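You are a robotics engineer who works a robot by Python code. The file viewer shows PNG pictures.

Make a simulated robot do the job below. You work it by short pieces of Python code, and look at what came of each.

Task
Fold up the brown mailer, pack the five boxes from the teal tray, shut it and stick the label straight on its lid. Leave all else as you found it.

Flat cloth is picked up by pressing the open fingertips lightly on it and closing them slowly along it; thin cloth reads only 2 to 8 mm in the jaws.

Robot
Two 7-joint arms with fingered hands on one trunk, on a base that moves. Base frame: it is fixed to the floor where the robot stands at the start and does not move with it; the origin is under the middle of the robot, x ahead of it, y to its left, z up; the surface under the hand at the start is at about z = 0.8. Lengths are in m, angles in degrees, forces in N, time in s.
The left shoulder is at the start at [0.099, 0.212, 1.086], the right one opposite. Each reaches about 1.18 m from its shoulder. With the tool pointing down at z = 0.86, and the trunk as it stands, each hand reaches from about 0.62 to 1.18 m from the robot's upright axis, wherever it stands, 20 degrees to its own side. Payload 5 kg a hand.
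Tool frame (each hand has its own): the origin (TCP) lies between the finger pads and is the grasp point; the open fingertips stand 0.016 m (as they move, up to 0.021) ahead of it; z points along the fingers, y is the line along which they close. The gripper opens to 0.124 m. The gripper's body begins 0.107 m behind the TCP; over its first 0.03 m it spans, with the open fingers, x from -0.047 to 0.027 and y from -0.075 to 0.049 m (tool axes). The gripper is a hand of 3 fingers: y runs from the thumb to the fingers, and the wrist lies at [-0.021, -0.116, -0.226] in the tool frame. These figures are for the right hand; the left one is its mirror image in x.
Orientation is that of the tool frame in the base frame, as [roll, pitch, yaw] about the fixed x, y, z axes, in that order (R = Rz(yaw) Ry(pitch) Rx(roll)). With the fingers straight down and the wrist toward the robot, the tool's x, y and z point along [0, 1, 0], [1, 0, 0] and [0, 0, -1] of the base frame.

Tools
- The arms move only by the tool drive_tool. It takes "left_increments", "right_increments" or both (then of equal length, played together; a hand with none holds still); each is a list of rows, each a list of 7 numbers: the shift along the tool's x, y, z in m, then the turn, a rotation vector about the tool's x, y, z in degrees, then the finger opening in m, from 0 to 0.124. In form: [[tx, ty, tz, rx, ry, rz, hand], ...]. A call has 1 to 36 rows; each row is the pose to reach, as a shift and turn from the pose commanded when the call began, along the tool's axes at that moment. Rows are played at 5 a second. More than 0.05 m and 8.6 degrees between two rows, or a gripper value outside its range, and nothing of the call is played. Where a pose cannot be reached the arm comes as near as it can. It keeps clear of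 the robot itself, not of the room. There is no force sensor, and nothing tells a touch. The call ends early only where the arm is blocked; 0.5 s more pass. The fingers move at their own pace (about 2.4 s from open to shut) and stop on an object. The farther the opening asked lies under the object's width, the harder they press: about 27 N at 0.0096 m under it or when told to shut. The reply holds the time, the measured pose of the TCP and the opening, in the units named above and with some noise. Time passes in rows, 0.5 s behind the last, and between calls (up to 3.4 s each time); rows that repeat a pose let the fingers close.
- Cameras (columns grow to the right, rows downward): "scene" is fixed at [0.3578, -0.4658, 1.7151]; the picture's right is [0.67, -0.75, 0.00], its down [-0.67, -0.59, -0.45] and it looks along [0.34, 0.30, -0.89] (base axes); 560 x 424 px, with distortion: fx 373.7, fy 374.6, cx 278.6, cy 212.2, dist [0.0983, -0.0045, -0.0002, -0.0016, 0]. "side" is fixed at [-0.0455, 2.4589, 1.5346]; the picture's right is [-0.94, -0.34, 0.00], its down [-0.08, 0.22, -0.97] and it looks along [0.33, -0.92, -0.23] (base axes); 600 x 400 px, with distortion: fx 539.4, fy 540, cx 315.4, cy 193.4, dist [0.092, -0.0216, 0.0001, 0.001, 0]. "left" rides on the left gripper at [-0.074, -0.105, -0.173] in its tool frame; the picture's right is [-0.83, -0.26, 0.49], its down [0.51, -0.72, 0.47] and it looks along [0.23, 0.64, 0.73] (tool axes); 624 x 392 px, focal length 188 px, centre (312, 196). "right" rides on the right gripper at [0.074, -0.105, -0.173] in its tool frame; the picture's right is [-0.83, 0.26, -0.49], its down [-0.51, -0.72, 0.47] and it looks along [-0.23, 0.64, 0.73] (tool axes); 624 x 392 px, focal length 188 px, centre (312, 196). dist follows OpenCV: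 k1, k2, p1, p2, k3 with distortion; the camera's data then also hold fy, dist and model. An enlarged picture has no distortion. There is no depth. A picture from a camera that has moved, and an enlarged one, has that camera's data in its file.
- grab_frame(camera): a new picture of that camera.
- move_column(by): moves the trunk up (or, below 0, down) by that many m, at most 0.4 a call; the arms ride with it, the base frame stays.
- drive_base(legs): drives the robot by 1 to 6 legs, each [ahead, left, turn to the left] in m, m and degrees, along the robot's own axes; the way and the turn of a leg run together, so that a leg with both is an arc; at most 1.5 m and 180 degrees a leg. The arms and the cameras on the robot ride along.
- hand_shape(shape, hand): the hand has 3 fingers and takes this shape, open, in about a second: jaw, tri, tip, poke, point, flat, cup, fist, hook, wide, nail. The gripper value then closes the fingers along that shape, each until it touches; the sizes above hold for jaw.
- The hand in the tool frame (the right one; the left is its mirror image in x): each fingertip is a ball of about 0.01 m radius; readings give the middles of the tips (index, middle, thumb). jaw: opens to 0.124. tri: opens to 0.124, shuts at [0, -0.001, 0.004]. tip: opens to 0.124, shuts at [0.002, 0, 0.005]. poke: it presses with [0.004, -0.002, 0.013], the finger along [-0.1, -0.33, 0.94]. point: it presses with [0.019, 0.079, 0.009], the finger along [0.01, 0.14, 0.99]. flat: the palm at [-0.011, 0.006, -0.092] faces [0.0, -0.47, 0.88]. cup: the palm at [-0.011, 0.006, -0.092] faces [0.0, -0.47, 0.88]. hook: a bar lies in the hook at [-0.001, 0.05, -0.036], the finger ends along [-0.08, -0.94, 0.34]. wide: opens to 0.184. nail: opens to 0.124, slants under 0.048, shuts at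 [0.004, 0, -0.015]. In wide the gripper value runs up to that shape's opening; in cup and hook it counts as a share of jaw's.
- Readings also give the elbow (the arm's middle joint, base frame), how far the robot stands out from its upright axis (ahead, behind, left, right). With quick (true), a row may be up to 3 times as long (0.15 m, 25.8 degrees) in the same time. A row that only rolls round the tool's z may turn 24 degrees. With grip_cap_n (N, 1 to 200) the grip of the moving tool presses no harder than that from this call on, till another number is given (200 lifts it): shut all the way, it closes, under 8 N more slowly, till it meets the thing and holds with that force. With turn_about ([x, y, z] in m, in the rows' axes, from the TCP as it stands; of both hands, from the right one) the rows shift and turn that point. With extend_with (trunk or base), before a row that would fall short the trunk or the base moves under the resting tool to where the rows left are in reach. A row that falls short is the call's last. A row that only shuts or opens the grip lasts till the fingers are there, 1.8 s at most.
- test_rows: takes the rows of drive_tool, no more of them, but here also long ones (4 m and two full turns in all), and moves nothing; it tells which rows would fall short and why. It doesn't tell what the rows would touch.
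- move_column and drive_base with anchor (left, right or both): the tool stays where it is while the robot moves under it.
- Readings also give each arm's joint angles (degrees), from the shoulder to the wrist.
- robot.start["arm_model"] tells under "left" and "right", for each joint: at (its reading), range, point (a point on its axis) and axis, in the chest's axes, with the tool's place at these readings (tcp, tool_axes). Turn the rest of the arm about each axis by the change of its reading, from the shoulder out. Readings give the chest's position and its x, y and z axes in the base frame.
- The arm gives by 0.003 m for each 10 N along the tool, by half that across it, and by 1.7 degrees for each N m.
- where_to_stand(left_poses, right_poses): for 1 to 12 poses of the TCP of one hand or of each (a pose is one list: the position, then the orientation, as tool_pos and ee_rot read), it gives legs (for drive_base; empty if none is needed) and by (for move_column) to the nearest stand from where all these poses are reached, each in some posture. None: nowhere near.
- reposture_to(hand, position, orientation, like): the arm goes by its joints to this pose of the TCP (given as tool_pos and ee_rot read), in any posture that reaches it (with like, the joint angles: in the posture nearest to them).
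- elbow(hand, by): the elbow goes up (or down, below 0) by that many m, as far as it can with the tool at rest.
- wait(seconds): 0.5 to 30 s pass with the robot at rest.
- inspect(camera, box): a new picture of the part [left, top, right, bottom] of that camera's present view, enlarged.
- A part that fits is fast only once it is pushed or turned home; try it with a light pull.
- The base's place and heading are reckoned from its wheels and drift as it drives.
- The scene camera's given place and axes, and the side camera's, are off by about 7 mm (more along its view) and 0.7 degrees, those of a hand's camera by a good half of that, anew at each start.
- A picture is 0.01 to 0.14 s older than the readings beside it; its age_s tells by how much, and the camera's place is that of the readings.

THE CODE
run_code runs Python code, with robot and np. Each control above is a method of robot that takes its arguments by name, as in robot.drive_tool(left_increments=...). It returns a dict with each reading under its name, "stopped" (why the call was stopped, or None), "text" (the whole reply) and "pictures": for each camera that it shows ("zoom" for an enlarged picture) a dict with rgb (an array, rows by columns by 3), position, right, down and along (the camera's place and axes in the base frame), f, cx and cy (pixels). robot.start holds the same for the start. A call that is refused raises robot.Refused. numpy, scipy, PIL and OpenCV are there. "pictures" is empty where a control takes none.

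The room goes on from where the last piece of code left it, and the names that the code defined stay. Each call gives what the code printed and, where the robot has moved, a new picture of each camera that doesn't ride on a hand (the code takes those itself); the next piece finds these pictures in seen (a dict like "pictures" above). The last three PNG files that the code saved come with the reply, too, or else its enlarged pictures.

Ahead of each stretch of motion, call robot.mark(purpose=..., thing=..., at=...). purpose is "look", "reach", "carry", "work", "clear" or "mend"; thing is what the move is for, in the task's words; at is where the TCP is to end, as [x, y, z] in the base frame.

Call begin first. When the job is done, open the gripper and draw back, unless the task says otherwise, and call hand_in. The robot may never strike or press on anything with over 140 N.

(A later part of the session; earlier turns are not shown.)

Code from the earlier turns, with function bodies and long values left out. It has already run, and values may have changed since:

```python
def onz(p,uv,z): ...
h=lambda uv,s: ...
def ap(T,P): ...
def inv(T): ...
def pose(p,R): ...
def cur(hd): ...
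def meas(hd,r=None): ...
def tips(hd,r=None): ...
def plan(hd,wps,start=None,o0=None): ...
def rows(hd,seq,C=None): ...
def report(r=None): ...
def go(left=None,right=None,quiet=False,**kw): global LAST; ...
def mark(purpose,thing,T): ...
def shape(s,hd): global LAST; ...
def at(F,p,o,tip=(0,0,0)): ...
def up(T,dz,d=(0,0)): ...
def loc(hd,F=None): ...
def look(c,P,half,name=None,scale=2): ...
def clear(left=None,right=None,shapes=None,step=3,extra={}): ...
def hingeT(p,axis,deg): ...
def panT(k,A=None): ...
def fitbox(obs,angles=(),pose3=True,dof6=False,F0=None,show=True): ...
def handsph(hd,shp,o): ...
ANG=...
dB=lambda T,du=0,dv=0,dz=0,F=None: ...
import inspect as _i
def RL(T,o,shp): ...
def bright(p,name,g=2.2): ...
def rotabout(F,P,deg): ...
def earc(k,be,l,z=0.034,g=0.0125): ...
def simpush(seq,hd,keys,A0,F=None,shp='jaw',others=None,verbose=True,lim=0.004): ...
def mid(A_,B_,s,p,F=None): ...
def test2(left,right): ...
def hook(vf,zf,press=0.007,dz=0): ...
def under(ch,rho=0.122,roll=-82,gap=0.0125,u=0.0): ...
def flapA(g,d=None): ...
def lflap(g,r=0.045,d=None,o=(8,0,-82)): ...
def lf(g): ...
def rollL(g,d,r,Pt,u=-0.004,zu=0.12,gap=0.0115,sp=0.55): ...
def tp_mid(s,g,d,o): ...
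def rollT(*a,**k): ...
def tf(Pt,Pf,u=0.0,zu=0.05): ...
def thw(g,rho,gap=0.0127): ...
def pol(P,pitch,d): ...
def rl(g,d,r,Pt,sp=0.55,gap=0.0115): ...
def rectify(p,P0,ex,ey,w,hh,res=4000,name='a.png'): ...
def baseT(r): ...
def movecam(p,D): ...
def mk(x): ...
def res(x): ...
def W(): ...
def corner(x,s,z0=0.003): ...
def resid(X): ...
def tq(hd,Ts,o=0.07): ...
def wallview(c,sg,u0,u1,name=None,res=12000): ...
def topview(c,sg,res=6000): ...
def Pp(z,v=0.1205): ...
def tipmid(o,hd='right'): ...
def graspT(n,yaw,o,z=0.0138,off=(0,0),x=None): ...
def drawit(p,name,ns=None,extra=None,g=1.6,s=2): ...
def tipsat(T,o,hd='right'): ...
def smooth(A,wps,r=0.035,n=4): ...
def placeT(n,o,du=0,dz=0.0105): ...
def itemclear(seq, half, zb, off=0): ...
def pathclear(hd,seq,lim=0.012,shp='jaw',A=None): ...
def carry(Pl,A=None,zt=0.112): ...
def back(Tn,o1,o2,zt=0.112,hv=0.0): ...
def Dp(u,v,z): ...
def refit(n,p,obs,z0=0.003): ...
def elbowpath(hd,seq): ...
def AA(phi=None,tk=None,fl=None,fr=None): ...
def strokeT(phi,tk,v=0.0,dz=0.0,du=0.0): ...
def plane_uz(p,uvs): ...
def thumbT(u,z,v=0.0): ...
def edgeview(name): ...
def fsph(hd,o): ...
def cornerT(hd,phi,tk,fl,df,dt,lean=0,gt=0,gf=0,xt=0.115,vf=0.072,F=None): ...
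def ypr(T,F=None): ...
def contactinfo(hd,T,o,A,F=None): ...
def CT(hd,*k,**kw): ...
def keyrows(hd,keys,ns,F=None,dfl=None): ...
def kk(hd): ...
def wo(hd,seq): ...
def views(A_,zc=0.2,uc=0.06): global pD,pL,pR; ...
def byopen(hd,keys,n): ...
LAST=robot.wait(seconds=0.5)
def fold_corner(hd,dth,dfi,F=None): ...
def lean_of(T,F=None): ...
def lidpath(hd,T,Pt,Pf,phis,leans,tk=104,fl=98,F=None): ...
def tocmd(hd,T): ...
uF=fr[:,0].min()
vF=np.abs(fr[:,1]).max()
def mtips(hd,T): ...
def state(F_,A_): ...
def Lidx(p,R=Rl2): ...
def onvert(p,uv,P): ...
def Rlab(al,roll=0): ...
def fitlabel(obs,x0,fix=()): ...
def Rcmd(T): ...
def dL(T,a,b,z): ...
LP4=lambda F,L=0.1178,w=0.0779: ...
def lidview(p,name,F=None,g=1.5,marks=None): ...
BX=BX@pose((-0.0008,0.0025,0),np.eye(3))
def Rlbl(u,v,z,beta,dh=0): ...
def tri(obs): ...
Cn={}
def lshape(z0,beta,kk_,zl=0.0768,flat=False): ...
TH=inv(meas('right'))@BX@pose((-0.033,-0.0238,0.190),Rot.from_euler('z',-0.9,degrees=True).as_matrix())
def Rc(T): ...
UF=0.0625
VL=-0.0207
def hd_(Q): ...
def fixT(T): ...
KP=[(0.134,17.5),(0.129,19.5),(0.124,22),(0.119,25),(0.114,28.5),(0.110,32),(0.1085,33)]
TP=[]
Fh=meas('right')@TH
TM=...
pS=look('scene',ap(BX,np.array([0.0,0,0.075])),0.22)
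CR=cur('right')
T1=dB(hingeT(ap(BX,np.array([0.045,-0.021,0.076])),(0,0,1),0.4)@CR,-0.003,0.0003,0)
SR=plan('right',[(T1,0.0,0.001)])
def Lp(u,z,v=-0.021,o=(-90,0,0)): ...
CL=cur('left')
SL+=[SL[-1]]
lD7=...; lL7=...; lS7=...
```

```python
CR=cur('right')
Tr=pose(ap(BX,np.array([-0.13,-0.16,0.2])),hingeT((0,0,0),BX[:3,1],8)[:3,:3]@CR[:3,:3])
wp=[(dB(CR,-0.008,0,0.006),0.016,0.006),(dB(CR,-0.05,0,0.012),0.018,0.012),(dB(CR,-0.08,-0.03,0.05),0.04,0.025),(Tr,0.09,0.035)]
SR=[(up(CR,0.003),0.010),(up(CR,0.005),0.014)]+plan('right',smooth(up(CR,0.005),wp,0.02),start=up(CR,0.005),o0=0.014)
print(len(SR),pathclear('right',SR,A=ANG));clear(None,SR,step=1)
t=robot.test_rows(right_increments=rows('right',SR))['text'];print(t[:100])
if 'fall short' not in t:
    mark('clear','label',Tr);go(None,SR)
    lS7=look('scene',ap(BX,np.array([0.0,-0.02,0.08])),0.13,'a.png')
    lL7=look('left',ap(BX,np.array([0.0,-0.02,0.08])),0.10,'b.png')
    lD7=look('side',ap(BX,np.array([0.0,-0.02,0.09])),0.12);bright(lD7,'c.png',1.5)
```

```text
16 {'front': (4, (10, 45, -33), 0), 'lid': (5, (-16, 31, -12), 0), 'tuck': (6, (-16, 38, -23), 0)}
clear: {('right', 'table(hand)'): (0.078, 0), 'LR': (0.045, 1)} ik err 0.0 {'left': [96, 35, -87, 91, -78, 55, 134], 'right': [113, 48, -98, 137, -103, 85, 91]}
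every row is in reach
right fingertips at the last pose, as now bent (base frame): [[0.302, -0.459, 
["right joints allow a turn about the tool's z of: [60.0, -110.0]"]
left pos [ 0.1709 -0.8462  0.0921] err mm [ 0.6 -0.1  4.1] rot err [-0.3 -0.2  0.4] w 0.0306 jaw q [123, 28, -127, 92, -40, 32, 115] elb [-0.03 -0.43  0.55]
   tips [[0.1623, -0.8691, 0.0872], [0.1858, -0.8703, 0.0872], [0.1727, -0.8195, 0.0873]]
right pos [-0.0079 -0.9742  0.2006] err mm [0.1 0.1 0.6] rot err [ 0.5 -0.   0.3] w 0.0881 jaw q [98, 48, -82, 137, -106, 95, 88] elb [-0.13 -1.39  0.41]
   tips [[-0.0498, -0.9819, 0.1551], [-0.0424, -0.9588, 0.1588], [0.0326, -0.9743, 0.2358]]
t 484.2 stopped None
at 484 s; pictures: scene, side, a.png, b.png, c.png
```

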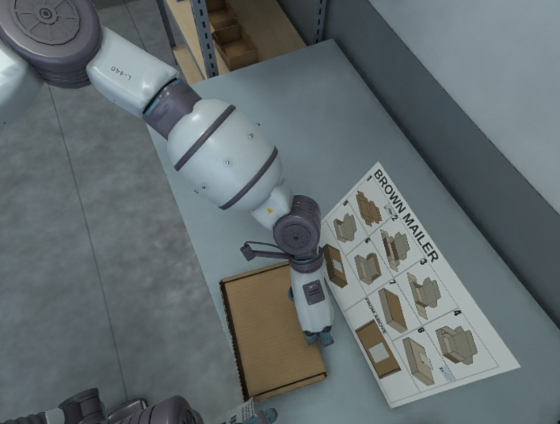

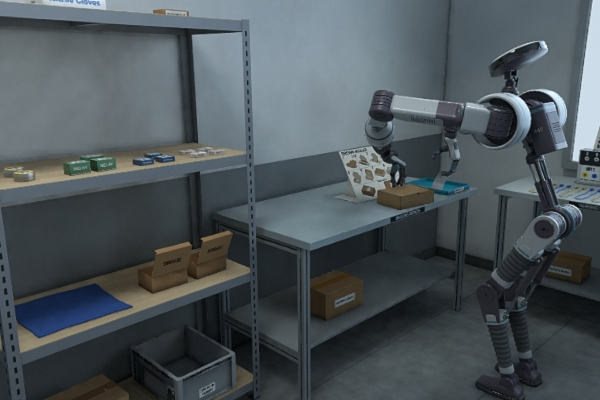

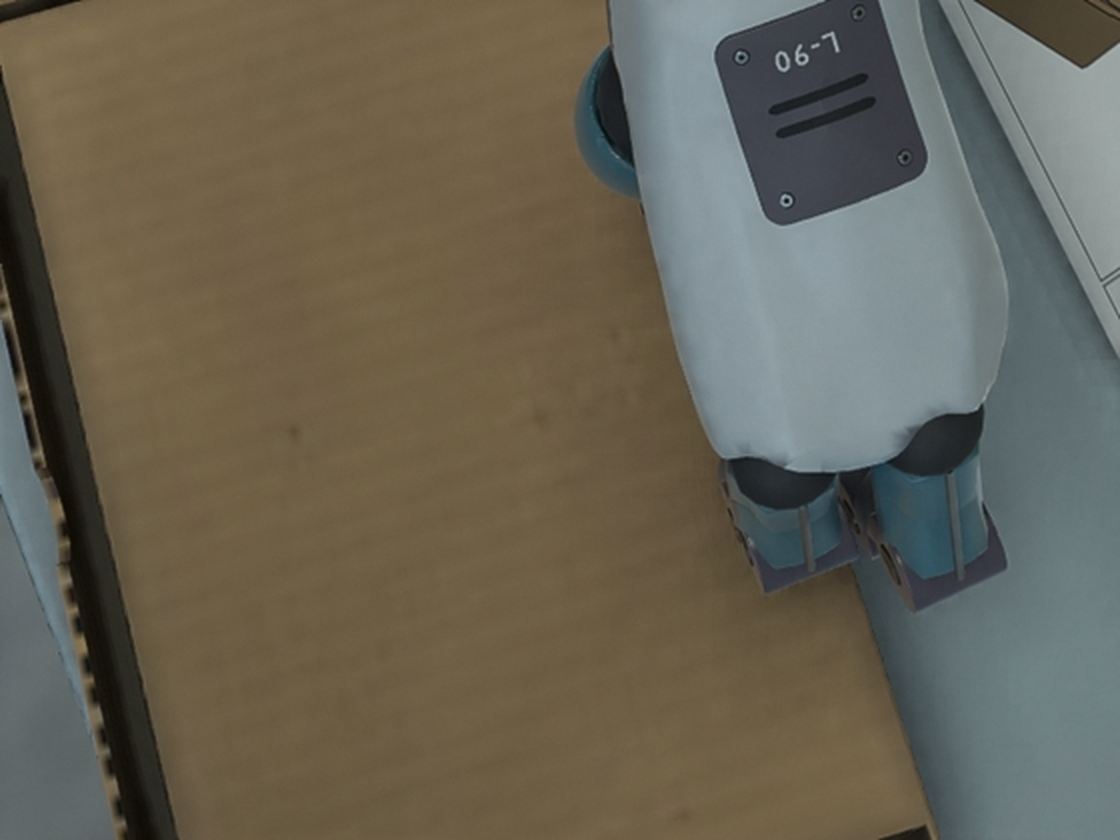

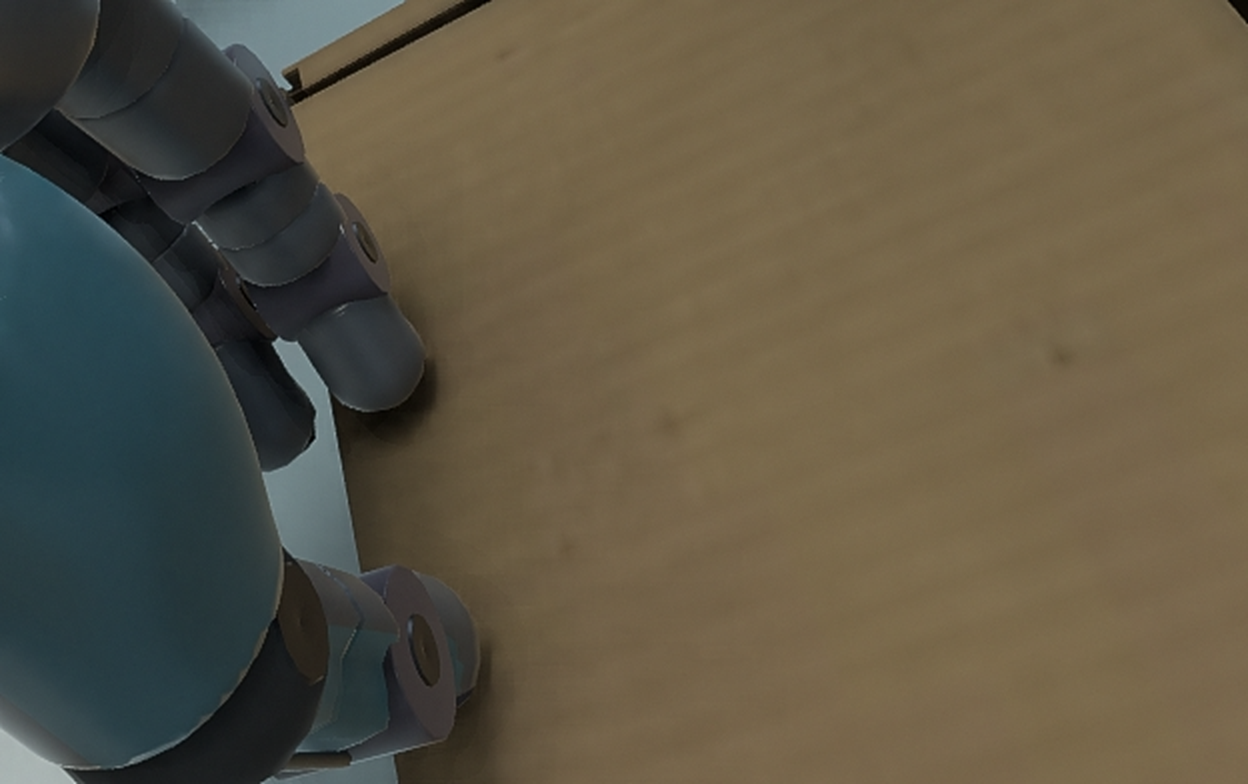

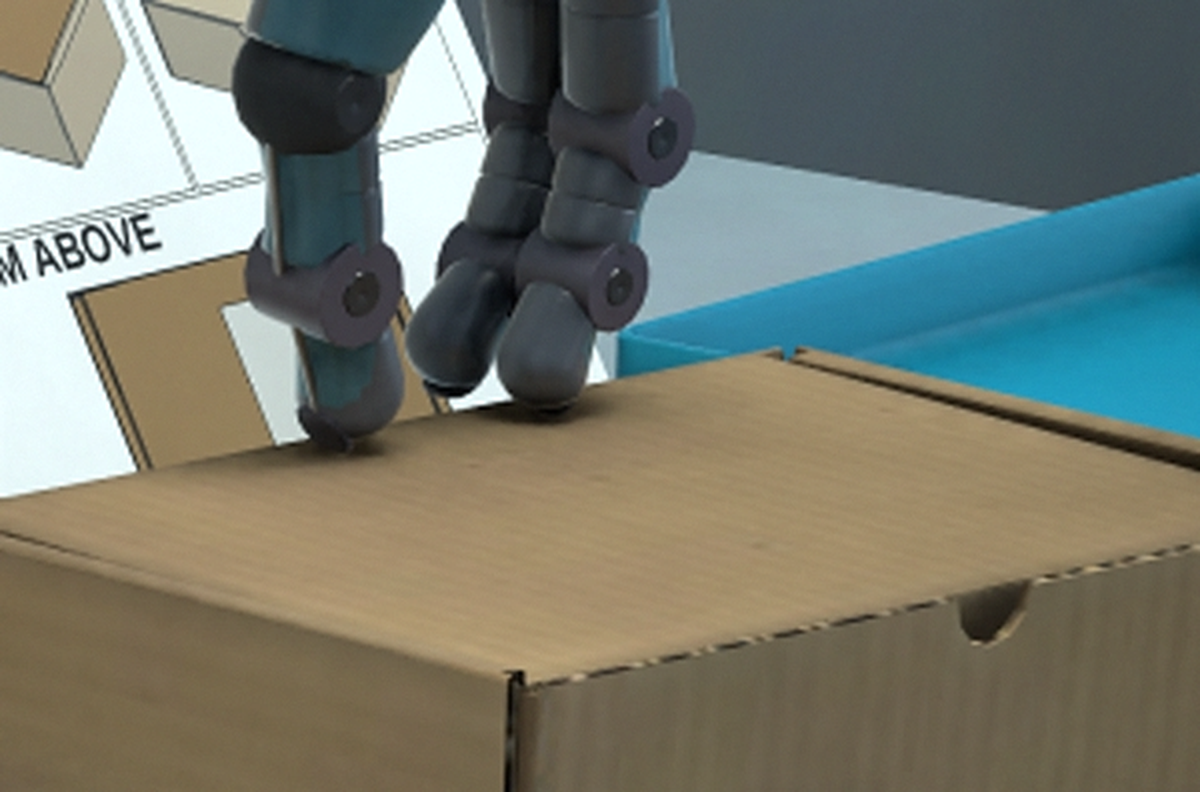

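```python
Pf=tips('right')[:2].mean(0)
mD=look('side',Pf+np.array([0.03,0,-0.0]),0.14);bright(mD,'a.png',1.5)
mR=look('right',Pf+np.array([0.03,0,-0.0]),0.16,'b.png')
mS=look('scene',Pf+np.array([0.06,0.06,-0.0]),0.2,'c.png')
```

```text
at 484 s; pictures: a.png, b.png, c.png
```

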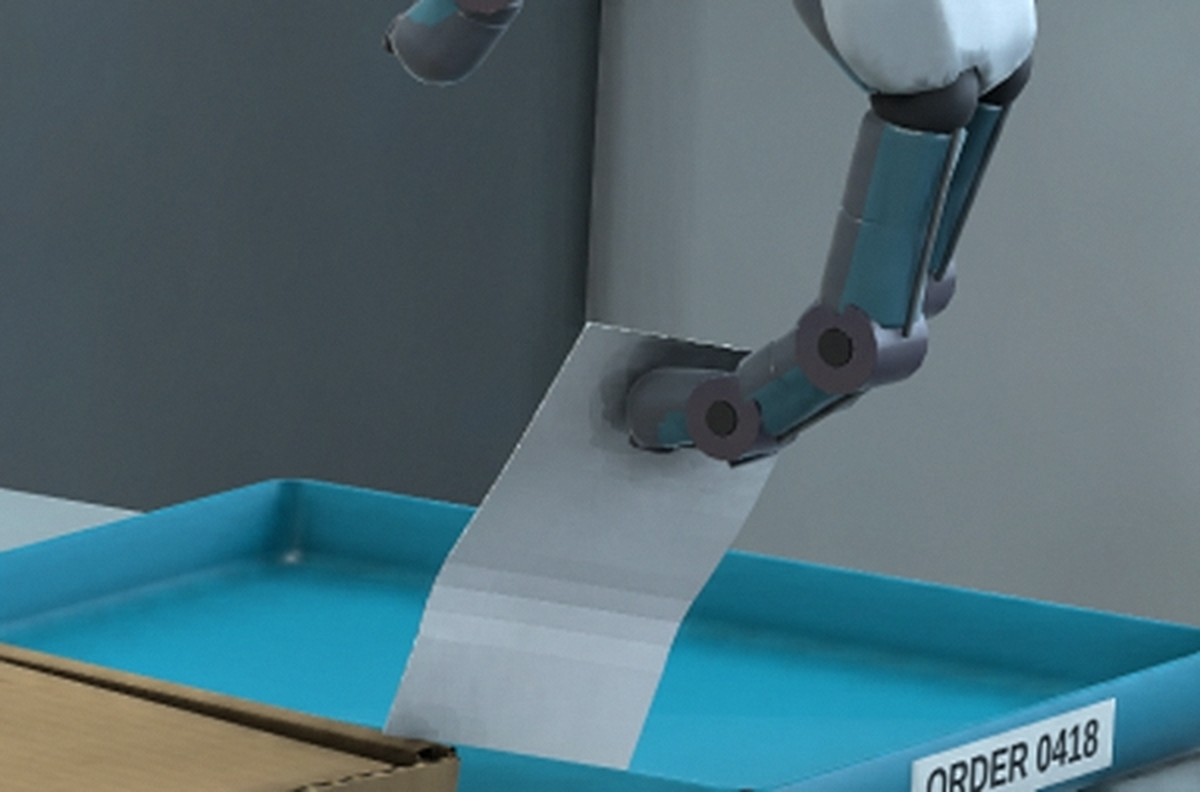

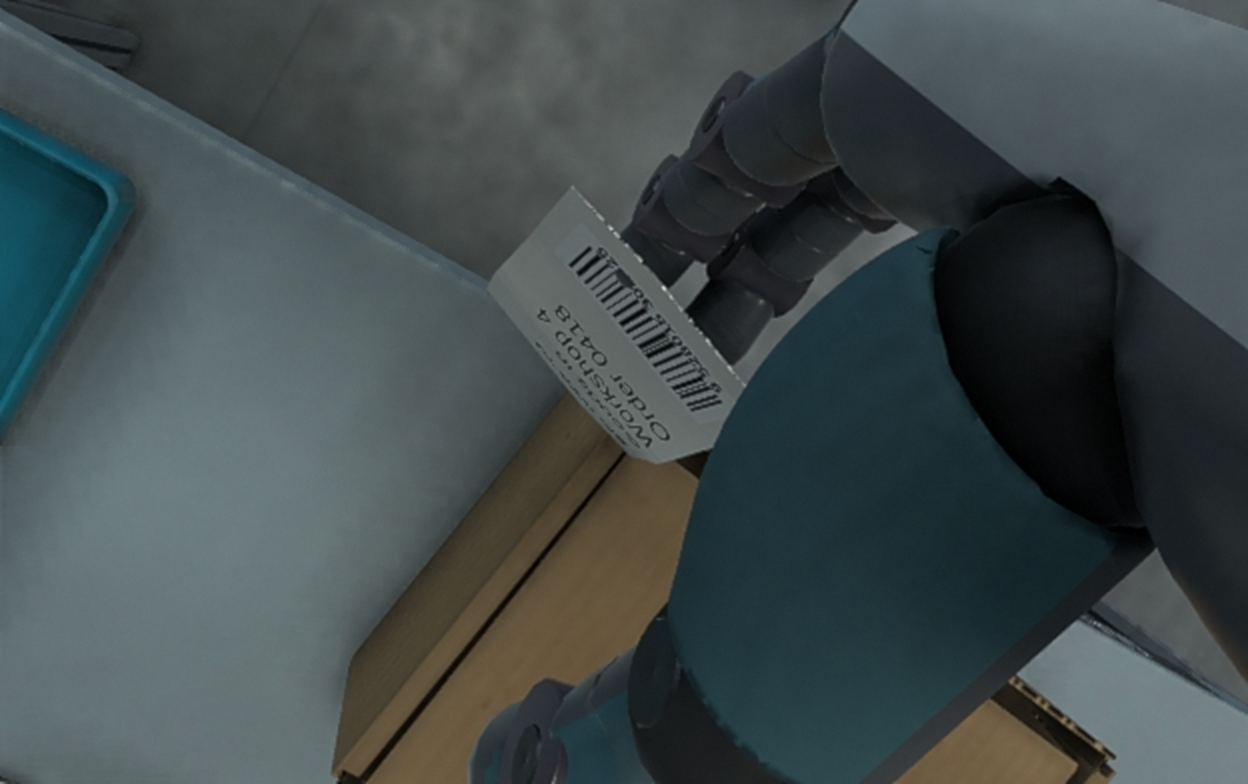

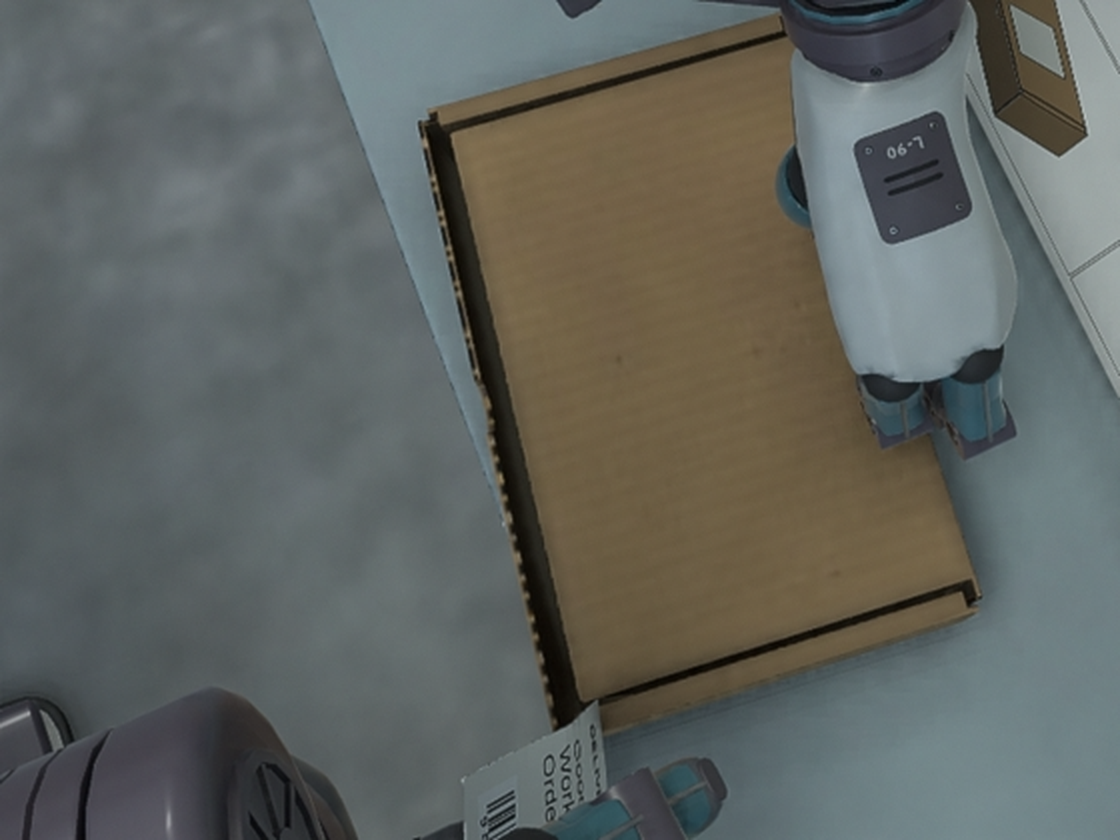

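```python
mR2=look('right',Pf+np.array([0.01,-0.01,0.0]),0.075);bright(mR2,'a.png',1.8)
mD2=look('side',Pf+np.array([0.02,0,-0.03]),0.11);bright(mD2,'b.png',1.5)
mL=look('left',Pf+np.array([0.02,0,-0.03]),0.12);bright(mL,'c.png',1.5)
print(LAST['right_fingertips'],ypr(meas('right')))
```

```text
[[0.0082, 0.0617, 0.0034], [-0.015, 0.054, 0.0057], [-0.0004, -0.0536, 0.0031]] [-178, -44, 0]
at 484 s; pictures: a.png, b.png, c.png
```

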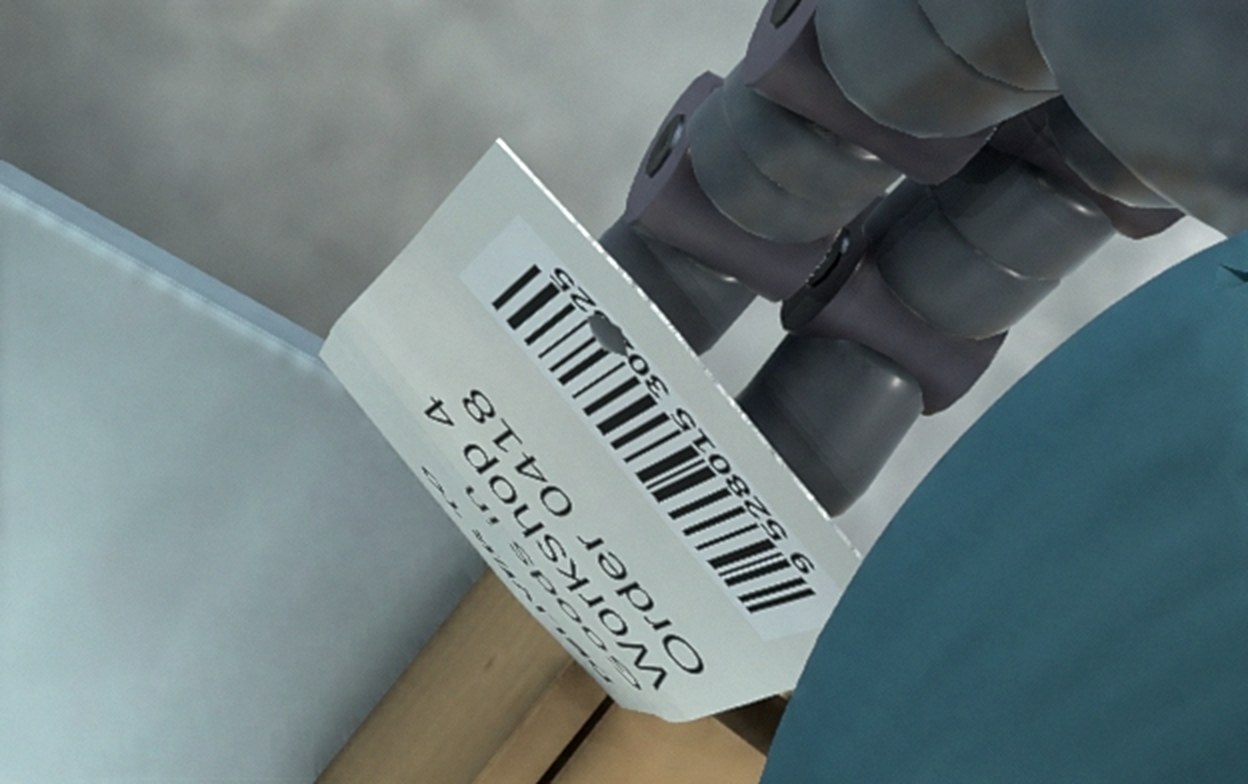

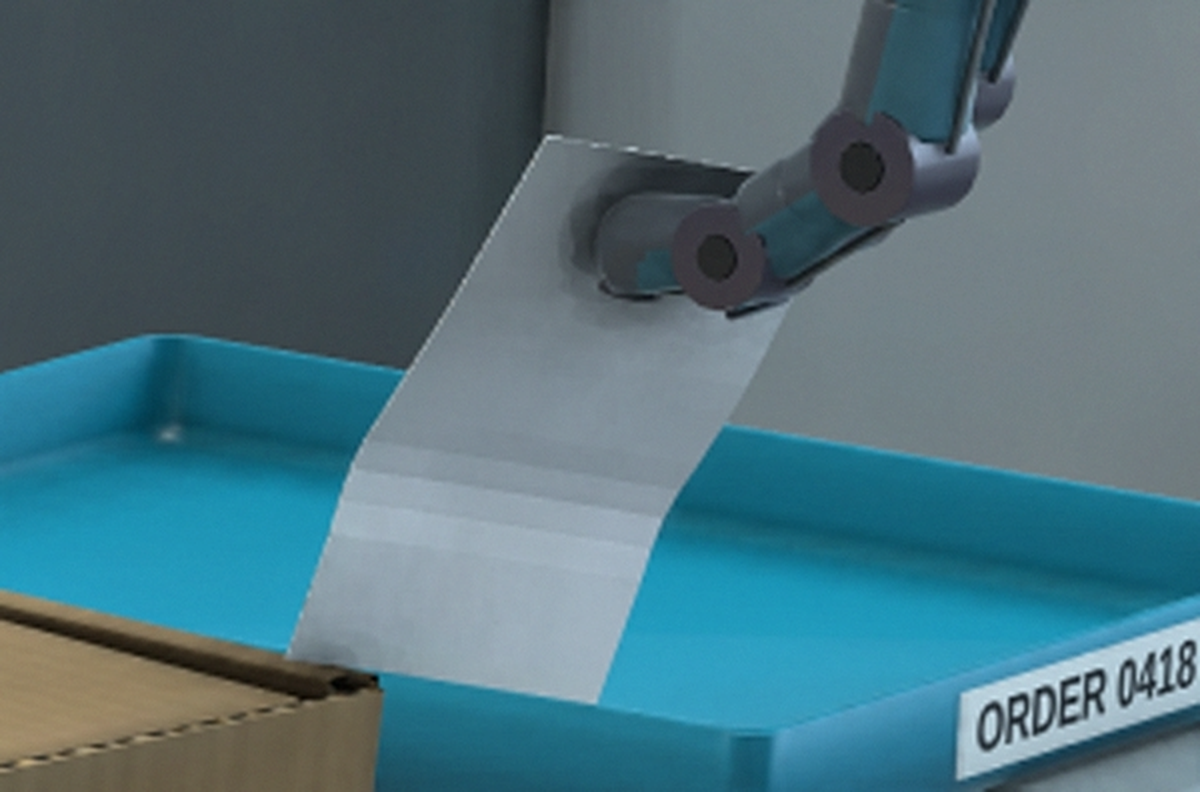

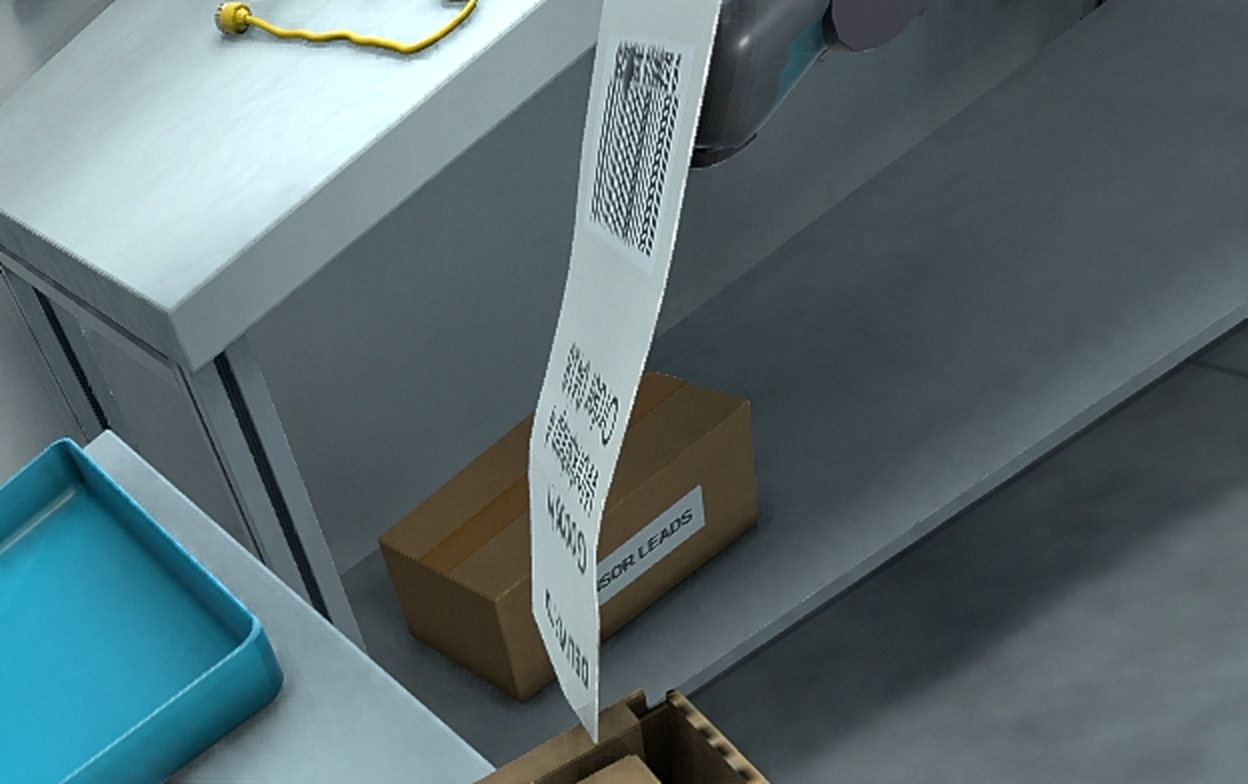

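```python
def triW(obs):
    P,e=tri(obs);return ap(BX,P),e
Cw={}
for k,o in dict(nl=[(mD2,(547,135)),(mS,(461,779))],fl=[(mD2,(288,657)),(mL,(597,742)),(mS,(598,702))],fr=[(mD2,(598,706)),(mL,(533,612))],kl=[(mD2,(352,465)),(mR2,(675,722))],kr=[(mD2,(665,520)),(mR2,(320,355)),(mL,(529,460))]).items():
    Cw[k],e=triW(o);print(k,Cw[k].round(4),e)
ANG.update(AA(-2.3,90,90,90))
obs=[('lid',(0.315,0.118,0),mS,(450,134),2),('lid',(0.315,-0.118,0),mS,(582,701),2),('lid',(0.155,-0.118,0),mS,(975,578),2),('front',(uF,vF,0.0015),mS,(421,123),2),('front',(uF,-vF,0.0015),mL,(675,690),2)]
F_,A_=fitbox(obs);print(ap(F_,np.array([[-0.0835,-0.1295,0],[-0.0835,0.1295,0]])))
print({k:ap(inv(F_),v).round(4).tolist() for k,v in Cw.items()},loc('left',F_).round(4))
print(tips('right').round(4))
pS=look('scene',ap(F_,np.array([0.0,0,0.075])),0.22);_=lidview(pS,'a.png',F_@panT('lid',ANG))
mL2=look('left',Cw['fl'],0.05);bright(mL2,'b.png',1.5)
mS2=look('scene',Cw['fl'],0.06);bright(mS2,'c.png',1.5)
```

```text
nl [-0.0306 -0.9388  0.1814] [0.1, 0.1]
fl [ 0.0144 -0.9308  0.0769] [1.2, 1.1, 0.5]
fr [-0.0096 -1.0008  0.0598] [0.9, 0.9]
kl [ 0.0053 -0.936   0.1149] [0.2, 0.2]
kr [-0.0167 -1.0055  0.0951] [2.9, 3.1, 2.9]
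pose [ 0.0991 -0.8222 -0.    ] [ 0.  -0.  -8.2] {} res mm [1.1 0.7 0.5 1.3 1.2]
[[-0.002  -0.9384 -0.    ]
 [ 0.0349 -0.6821 -0.    ]]
{'nl': [-0.1117, -0.1339, 0.1814], 'fl': [-0.0683, -0.1196, 0.0769], 'fr': [-0.082, -0.1923, 0.0598], 'kl': [-0.0766, -0.1261, 0.1149], 'kr': [-0.0884, -0.198, 0.0951]} [[ 0.0693 -0.0374  0.0872]
 [ 0.0927 -0.0353  0.0872]
 [ 0.0725  0.0131  0.0873]]
[[-0.0498 -0.9819  0.1551]
 [-0.0424 -0.9588  0.1588]
 [ 0.0326 -0.9743  0.2358]]
at 484 s; pictures: a.png, b.png, c.png
```

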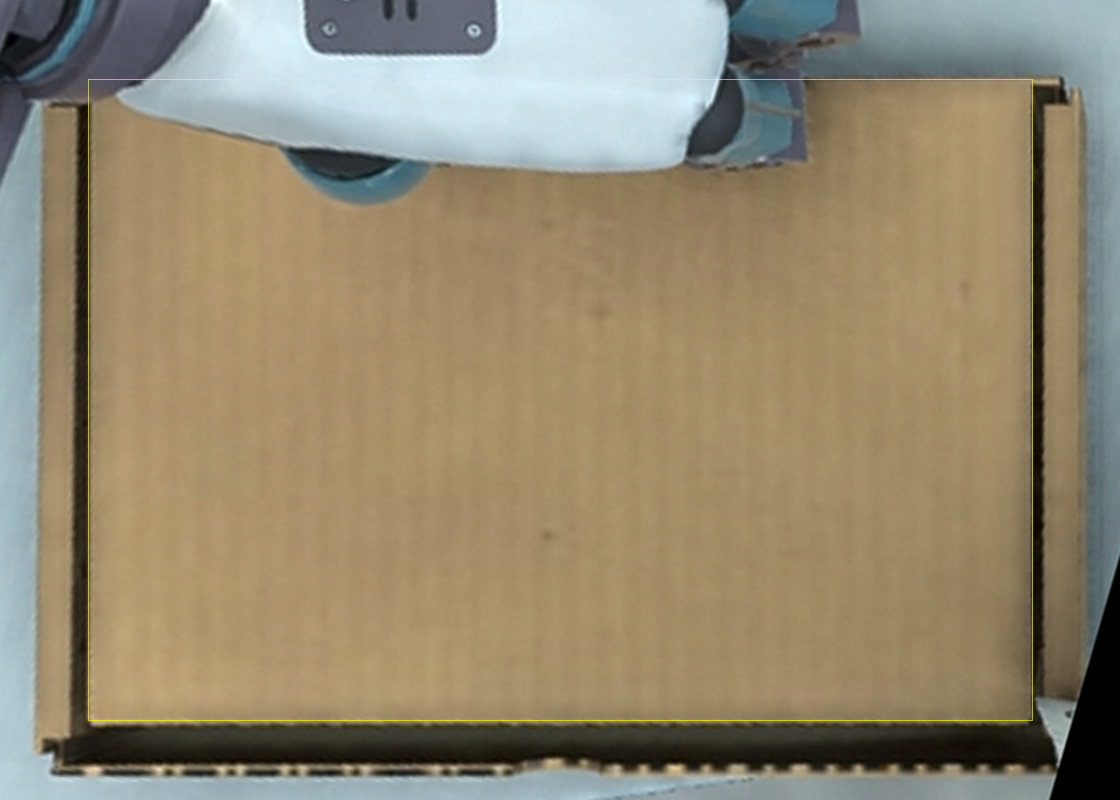

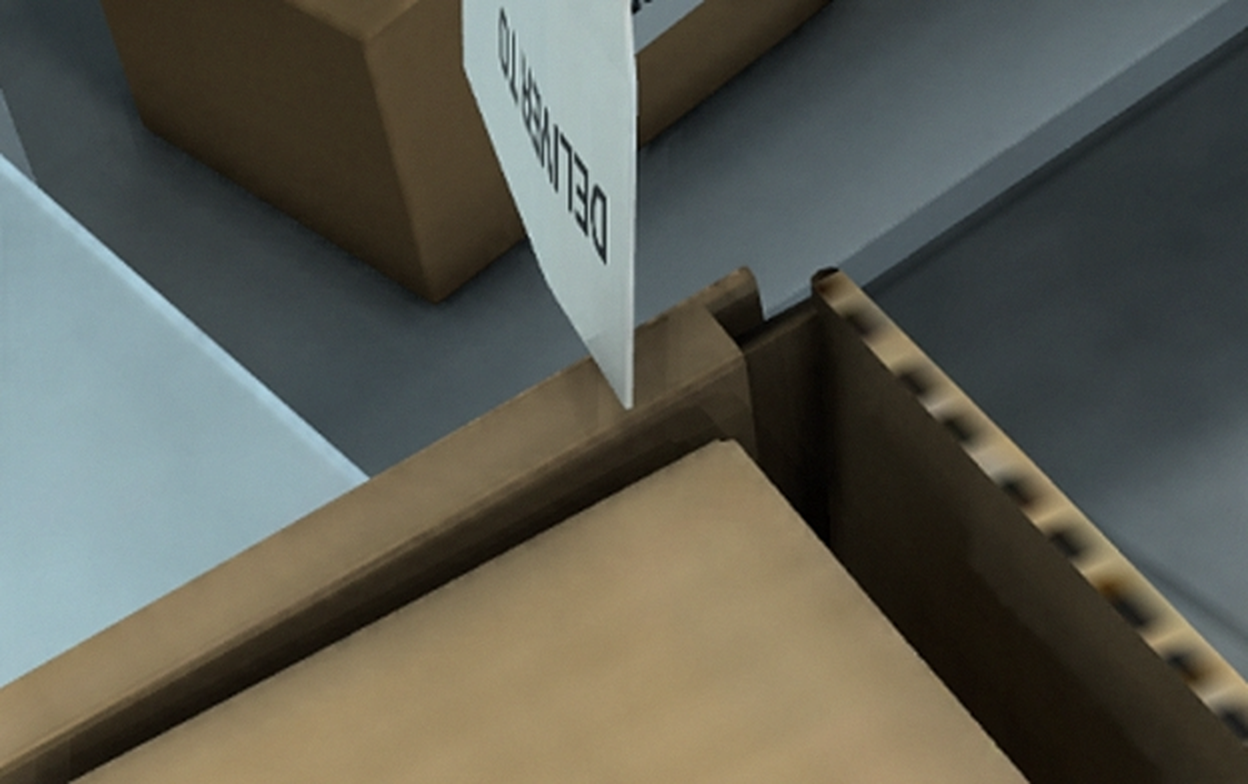

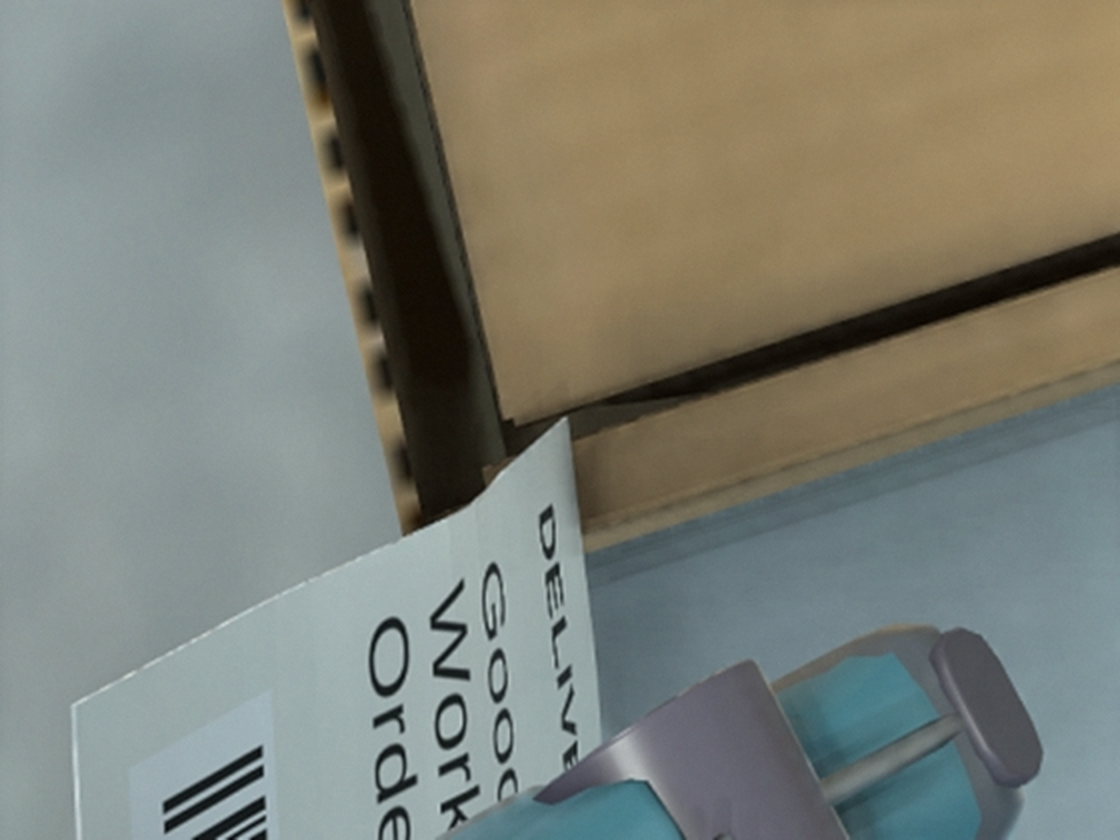

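```python
BX=F_.copy();LID=BX@panT('lid',ANG)
LAST=robot.wait(seconds=1.0);report();print(LAST['right_fingertips']);print(LAST['text'])
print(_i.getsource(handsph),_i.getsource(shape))
mD3=look('side',Pf+np.array([0.02,0,-0.03]),0.11);bright(mD3,'b.png',1.5)
mL3=look('left',Pf+np.array([0.0,0,0.01]),0.06);bright(mL3,'c.png',1.5)
```

```text
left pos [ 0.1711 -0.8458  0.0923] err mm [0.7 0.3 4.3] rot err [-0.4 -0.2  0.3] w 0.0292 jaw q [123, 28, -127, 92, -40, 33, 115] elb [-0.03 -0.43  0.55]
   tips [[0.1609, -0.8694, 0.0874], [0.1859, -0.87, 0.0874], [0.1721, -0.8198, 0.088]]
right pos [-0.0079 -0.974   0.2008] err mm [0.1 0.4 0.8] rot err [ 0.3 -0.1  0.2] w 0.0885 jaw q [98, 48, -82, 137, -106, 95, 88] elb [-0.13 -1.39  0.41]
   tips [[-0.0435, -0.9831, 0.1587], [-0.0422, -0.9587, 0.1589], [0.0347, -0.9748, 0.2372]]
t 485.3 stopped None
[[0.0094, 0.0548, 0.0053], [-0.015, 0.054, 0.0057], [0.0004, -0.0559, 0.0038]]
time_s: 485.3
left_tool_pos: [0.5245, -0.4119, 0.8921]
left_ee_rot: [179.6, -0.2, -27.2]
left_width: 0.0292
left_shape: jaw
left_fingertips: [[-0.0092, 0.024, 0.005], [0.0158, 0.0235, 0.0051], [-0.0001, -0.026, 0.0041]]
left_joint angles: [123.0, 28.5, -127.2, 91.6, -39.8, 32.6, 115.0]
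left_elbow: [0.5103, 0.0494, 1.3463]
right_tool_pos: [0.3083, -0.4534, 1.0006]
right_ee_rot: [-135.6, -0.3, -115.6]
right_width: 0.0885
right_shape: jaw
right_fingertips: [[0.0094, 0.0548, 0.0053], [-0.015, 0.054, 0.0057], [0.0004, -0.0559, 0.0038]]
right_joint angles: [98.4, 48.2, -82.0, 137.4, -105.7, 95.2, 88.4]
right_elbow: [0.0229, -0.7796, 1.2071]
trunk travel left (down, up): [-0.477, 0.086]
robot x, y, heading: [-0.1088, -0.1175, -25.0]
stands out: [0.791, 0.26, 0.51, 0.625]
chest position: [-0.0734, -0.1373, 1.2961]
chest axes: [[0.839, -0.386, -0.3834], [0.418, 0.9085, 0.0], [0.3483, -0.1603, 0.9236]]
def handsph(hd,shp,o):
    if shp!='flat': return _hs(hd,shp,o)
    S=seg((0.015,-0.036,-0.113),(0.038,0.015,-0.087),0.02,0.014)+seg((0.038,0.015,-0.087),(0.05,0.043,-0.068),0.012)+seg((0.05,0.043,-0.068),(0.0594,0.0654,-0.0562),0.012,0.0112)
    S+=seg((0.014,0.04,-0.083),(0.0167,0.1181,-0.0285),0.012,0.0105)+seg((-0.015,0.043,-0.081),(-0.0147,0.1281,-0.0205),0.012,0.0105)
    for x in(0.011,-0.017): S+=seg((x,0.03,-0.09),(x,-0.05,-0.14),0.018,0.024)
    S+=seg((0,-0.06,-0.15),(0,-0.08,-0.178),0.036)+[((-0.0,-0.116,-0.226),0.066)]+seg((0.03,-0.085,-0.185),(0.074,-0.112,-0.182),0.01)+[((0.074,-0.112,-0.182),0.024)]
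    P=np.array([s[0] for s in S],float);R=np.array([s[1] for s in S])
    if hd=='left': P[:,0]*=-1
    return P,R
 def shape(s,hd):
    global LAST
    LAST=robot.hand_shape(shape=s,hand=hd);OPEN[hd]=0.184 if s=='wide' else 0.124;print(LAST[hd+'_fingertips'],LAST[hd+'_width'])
at 485 s; pictures: scene, side, b.png, c.png
```

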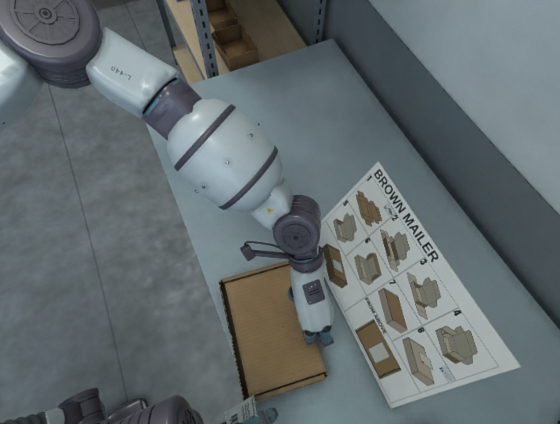

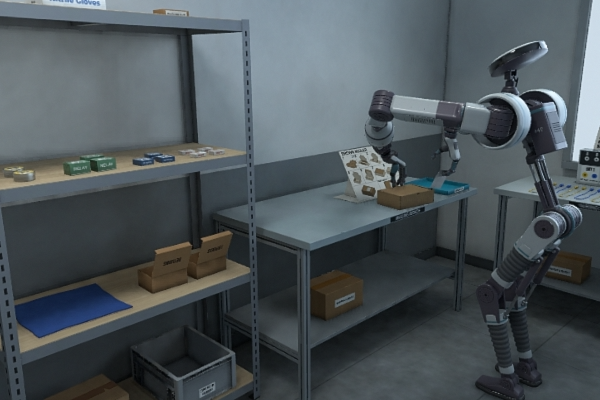

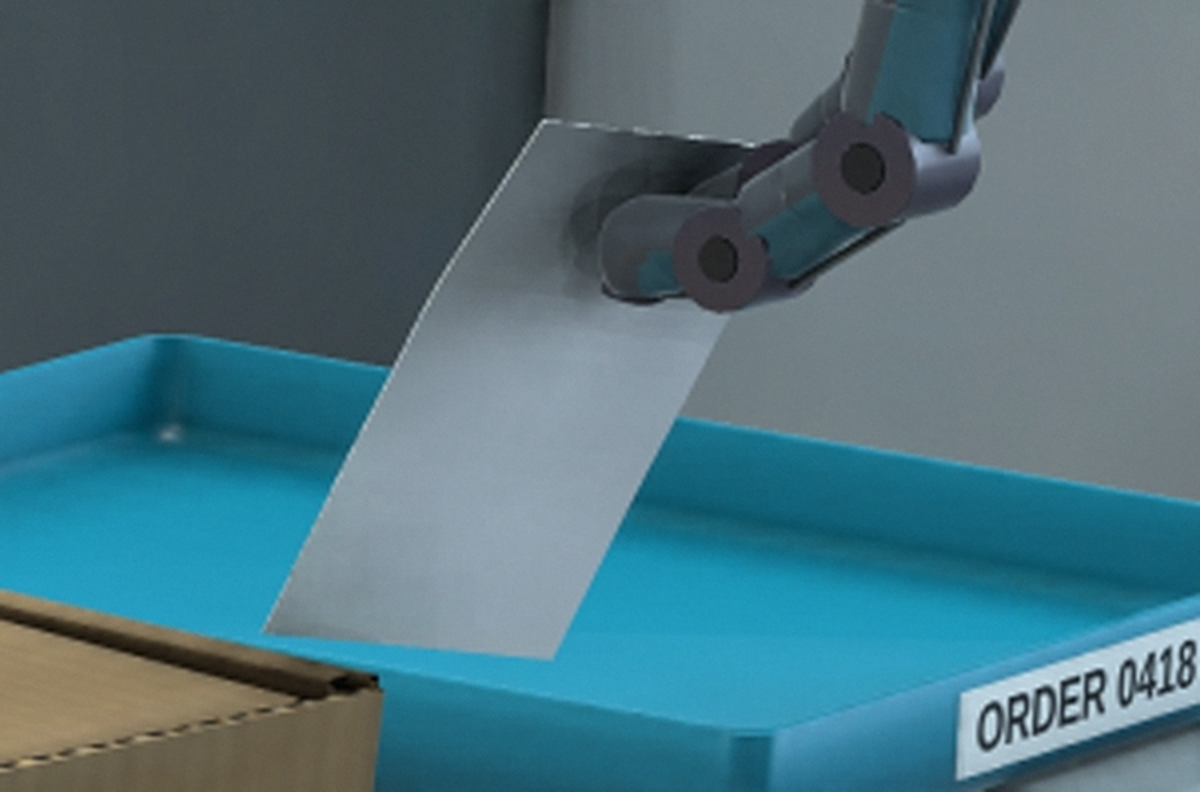

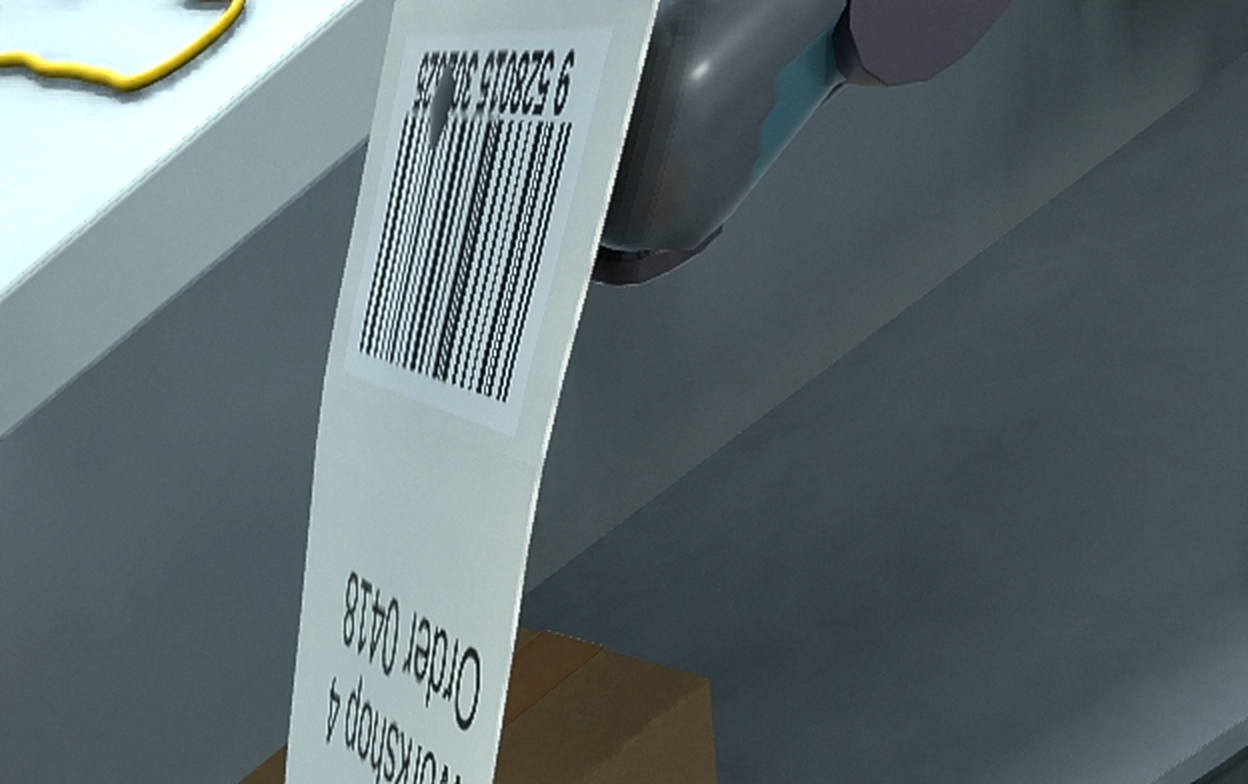

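```python
mR3=look('right',Pf+np.array([0.01,-0.01,0.0]),0.085);bright(mR3,'a.png',1.8)
mL3=look('left',Pf+np.array([0.02,0,-0.02]),0.15);bright(mL3,'b.png',1.5)
mS3=look('scene',Pf+np.array([0.03,0.02,-0.02]),0.08);bright(mS3,'c.png',1.5)
```

```text
at 485 s; pictures: a.png, b.png, c.png
```

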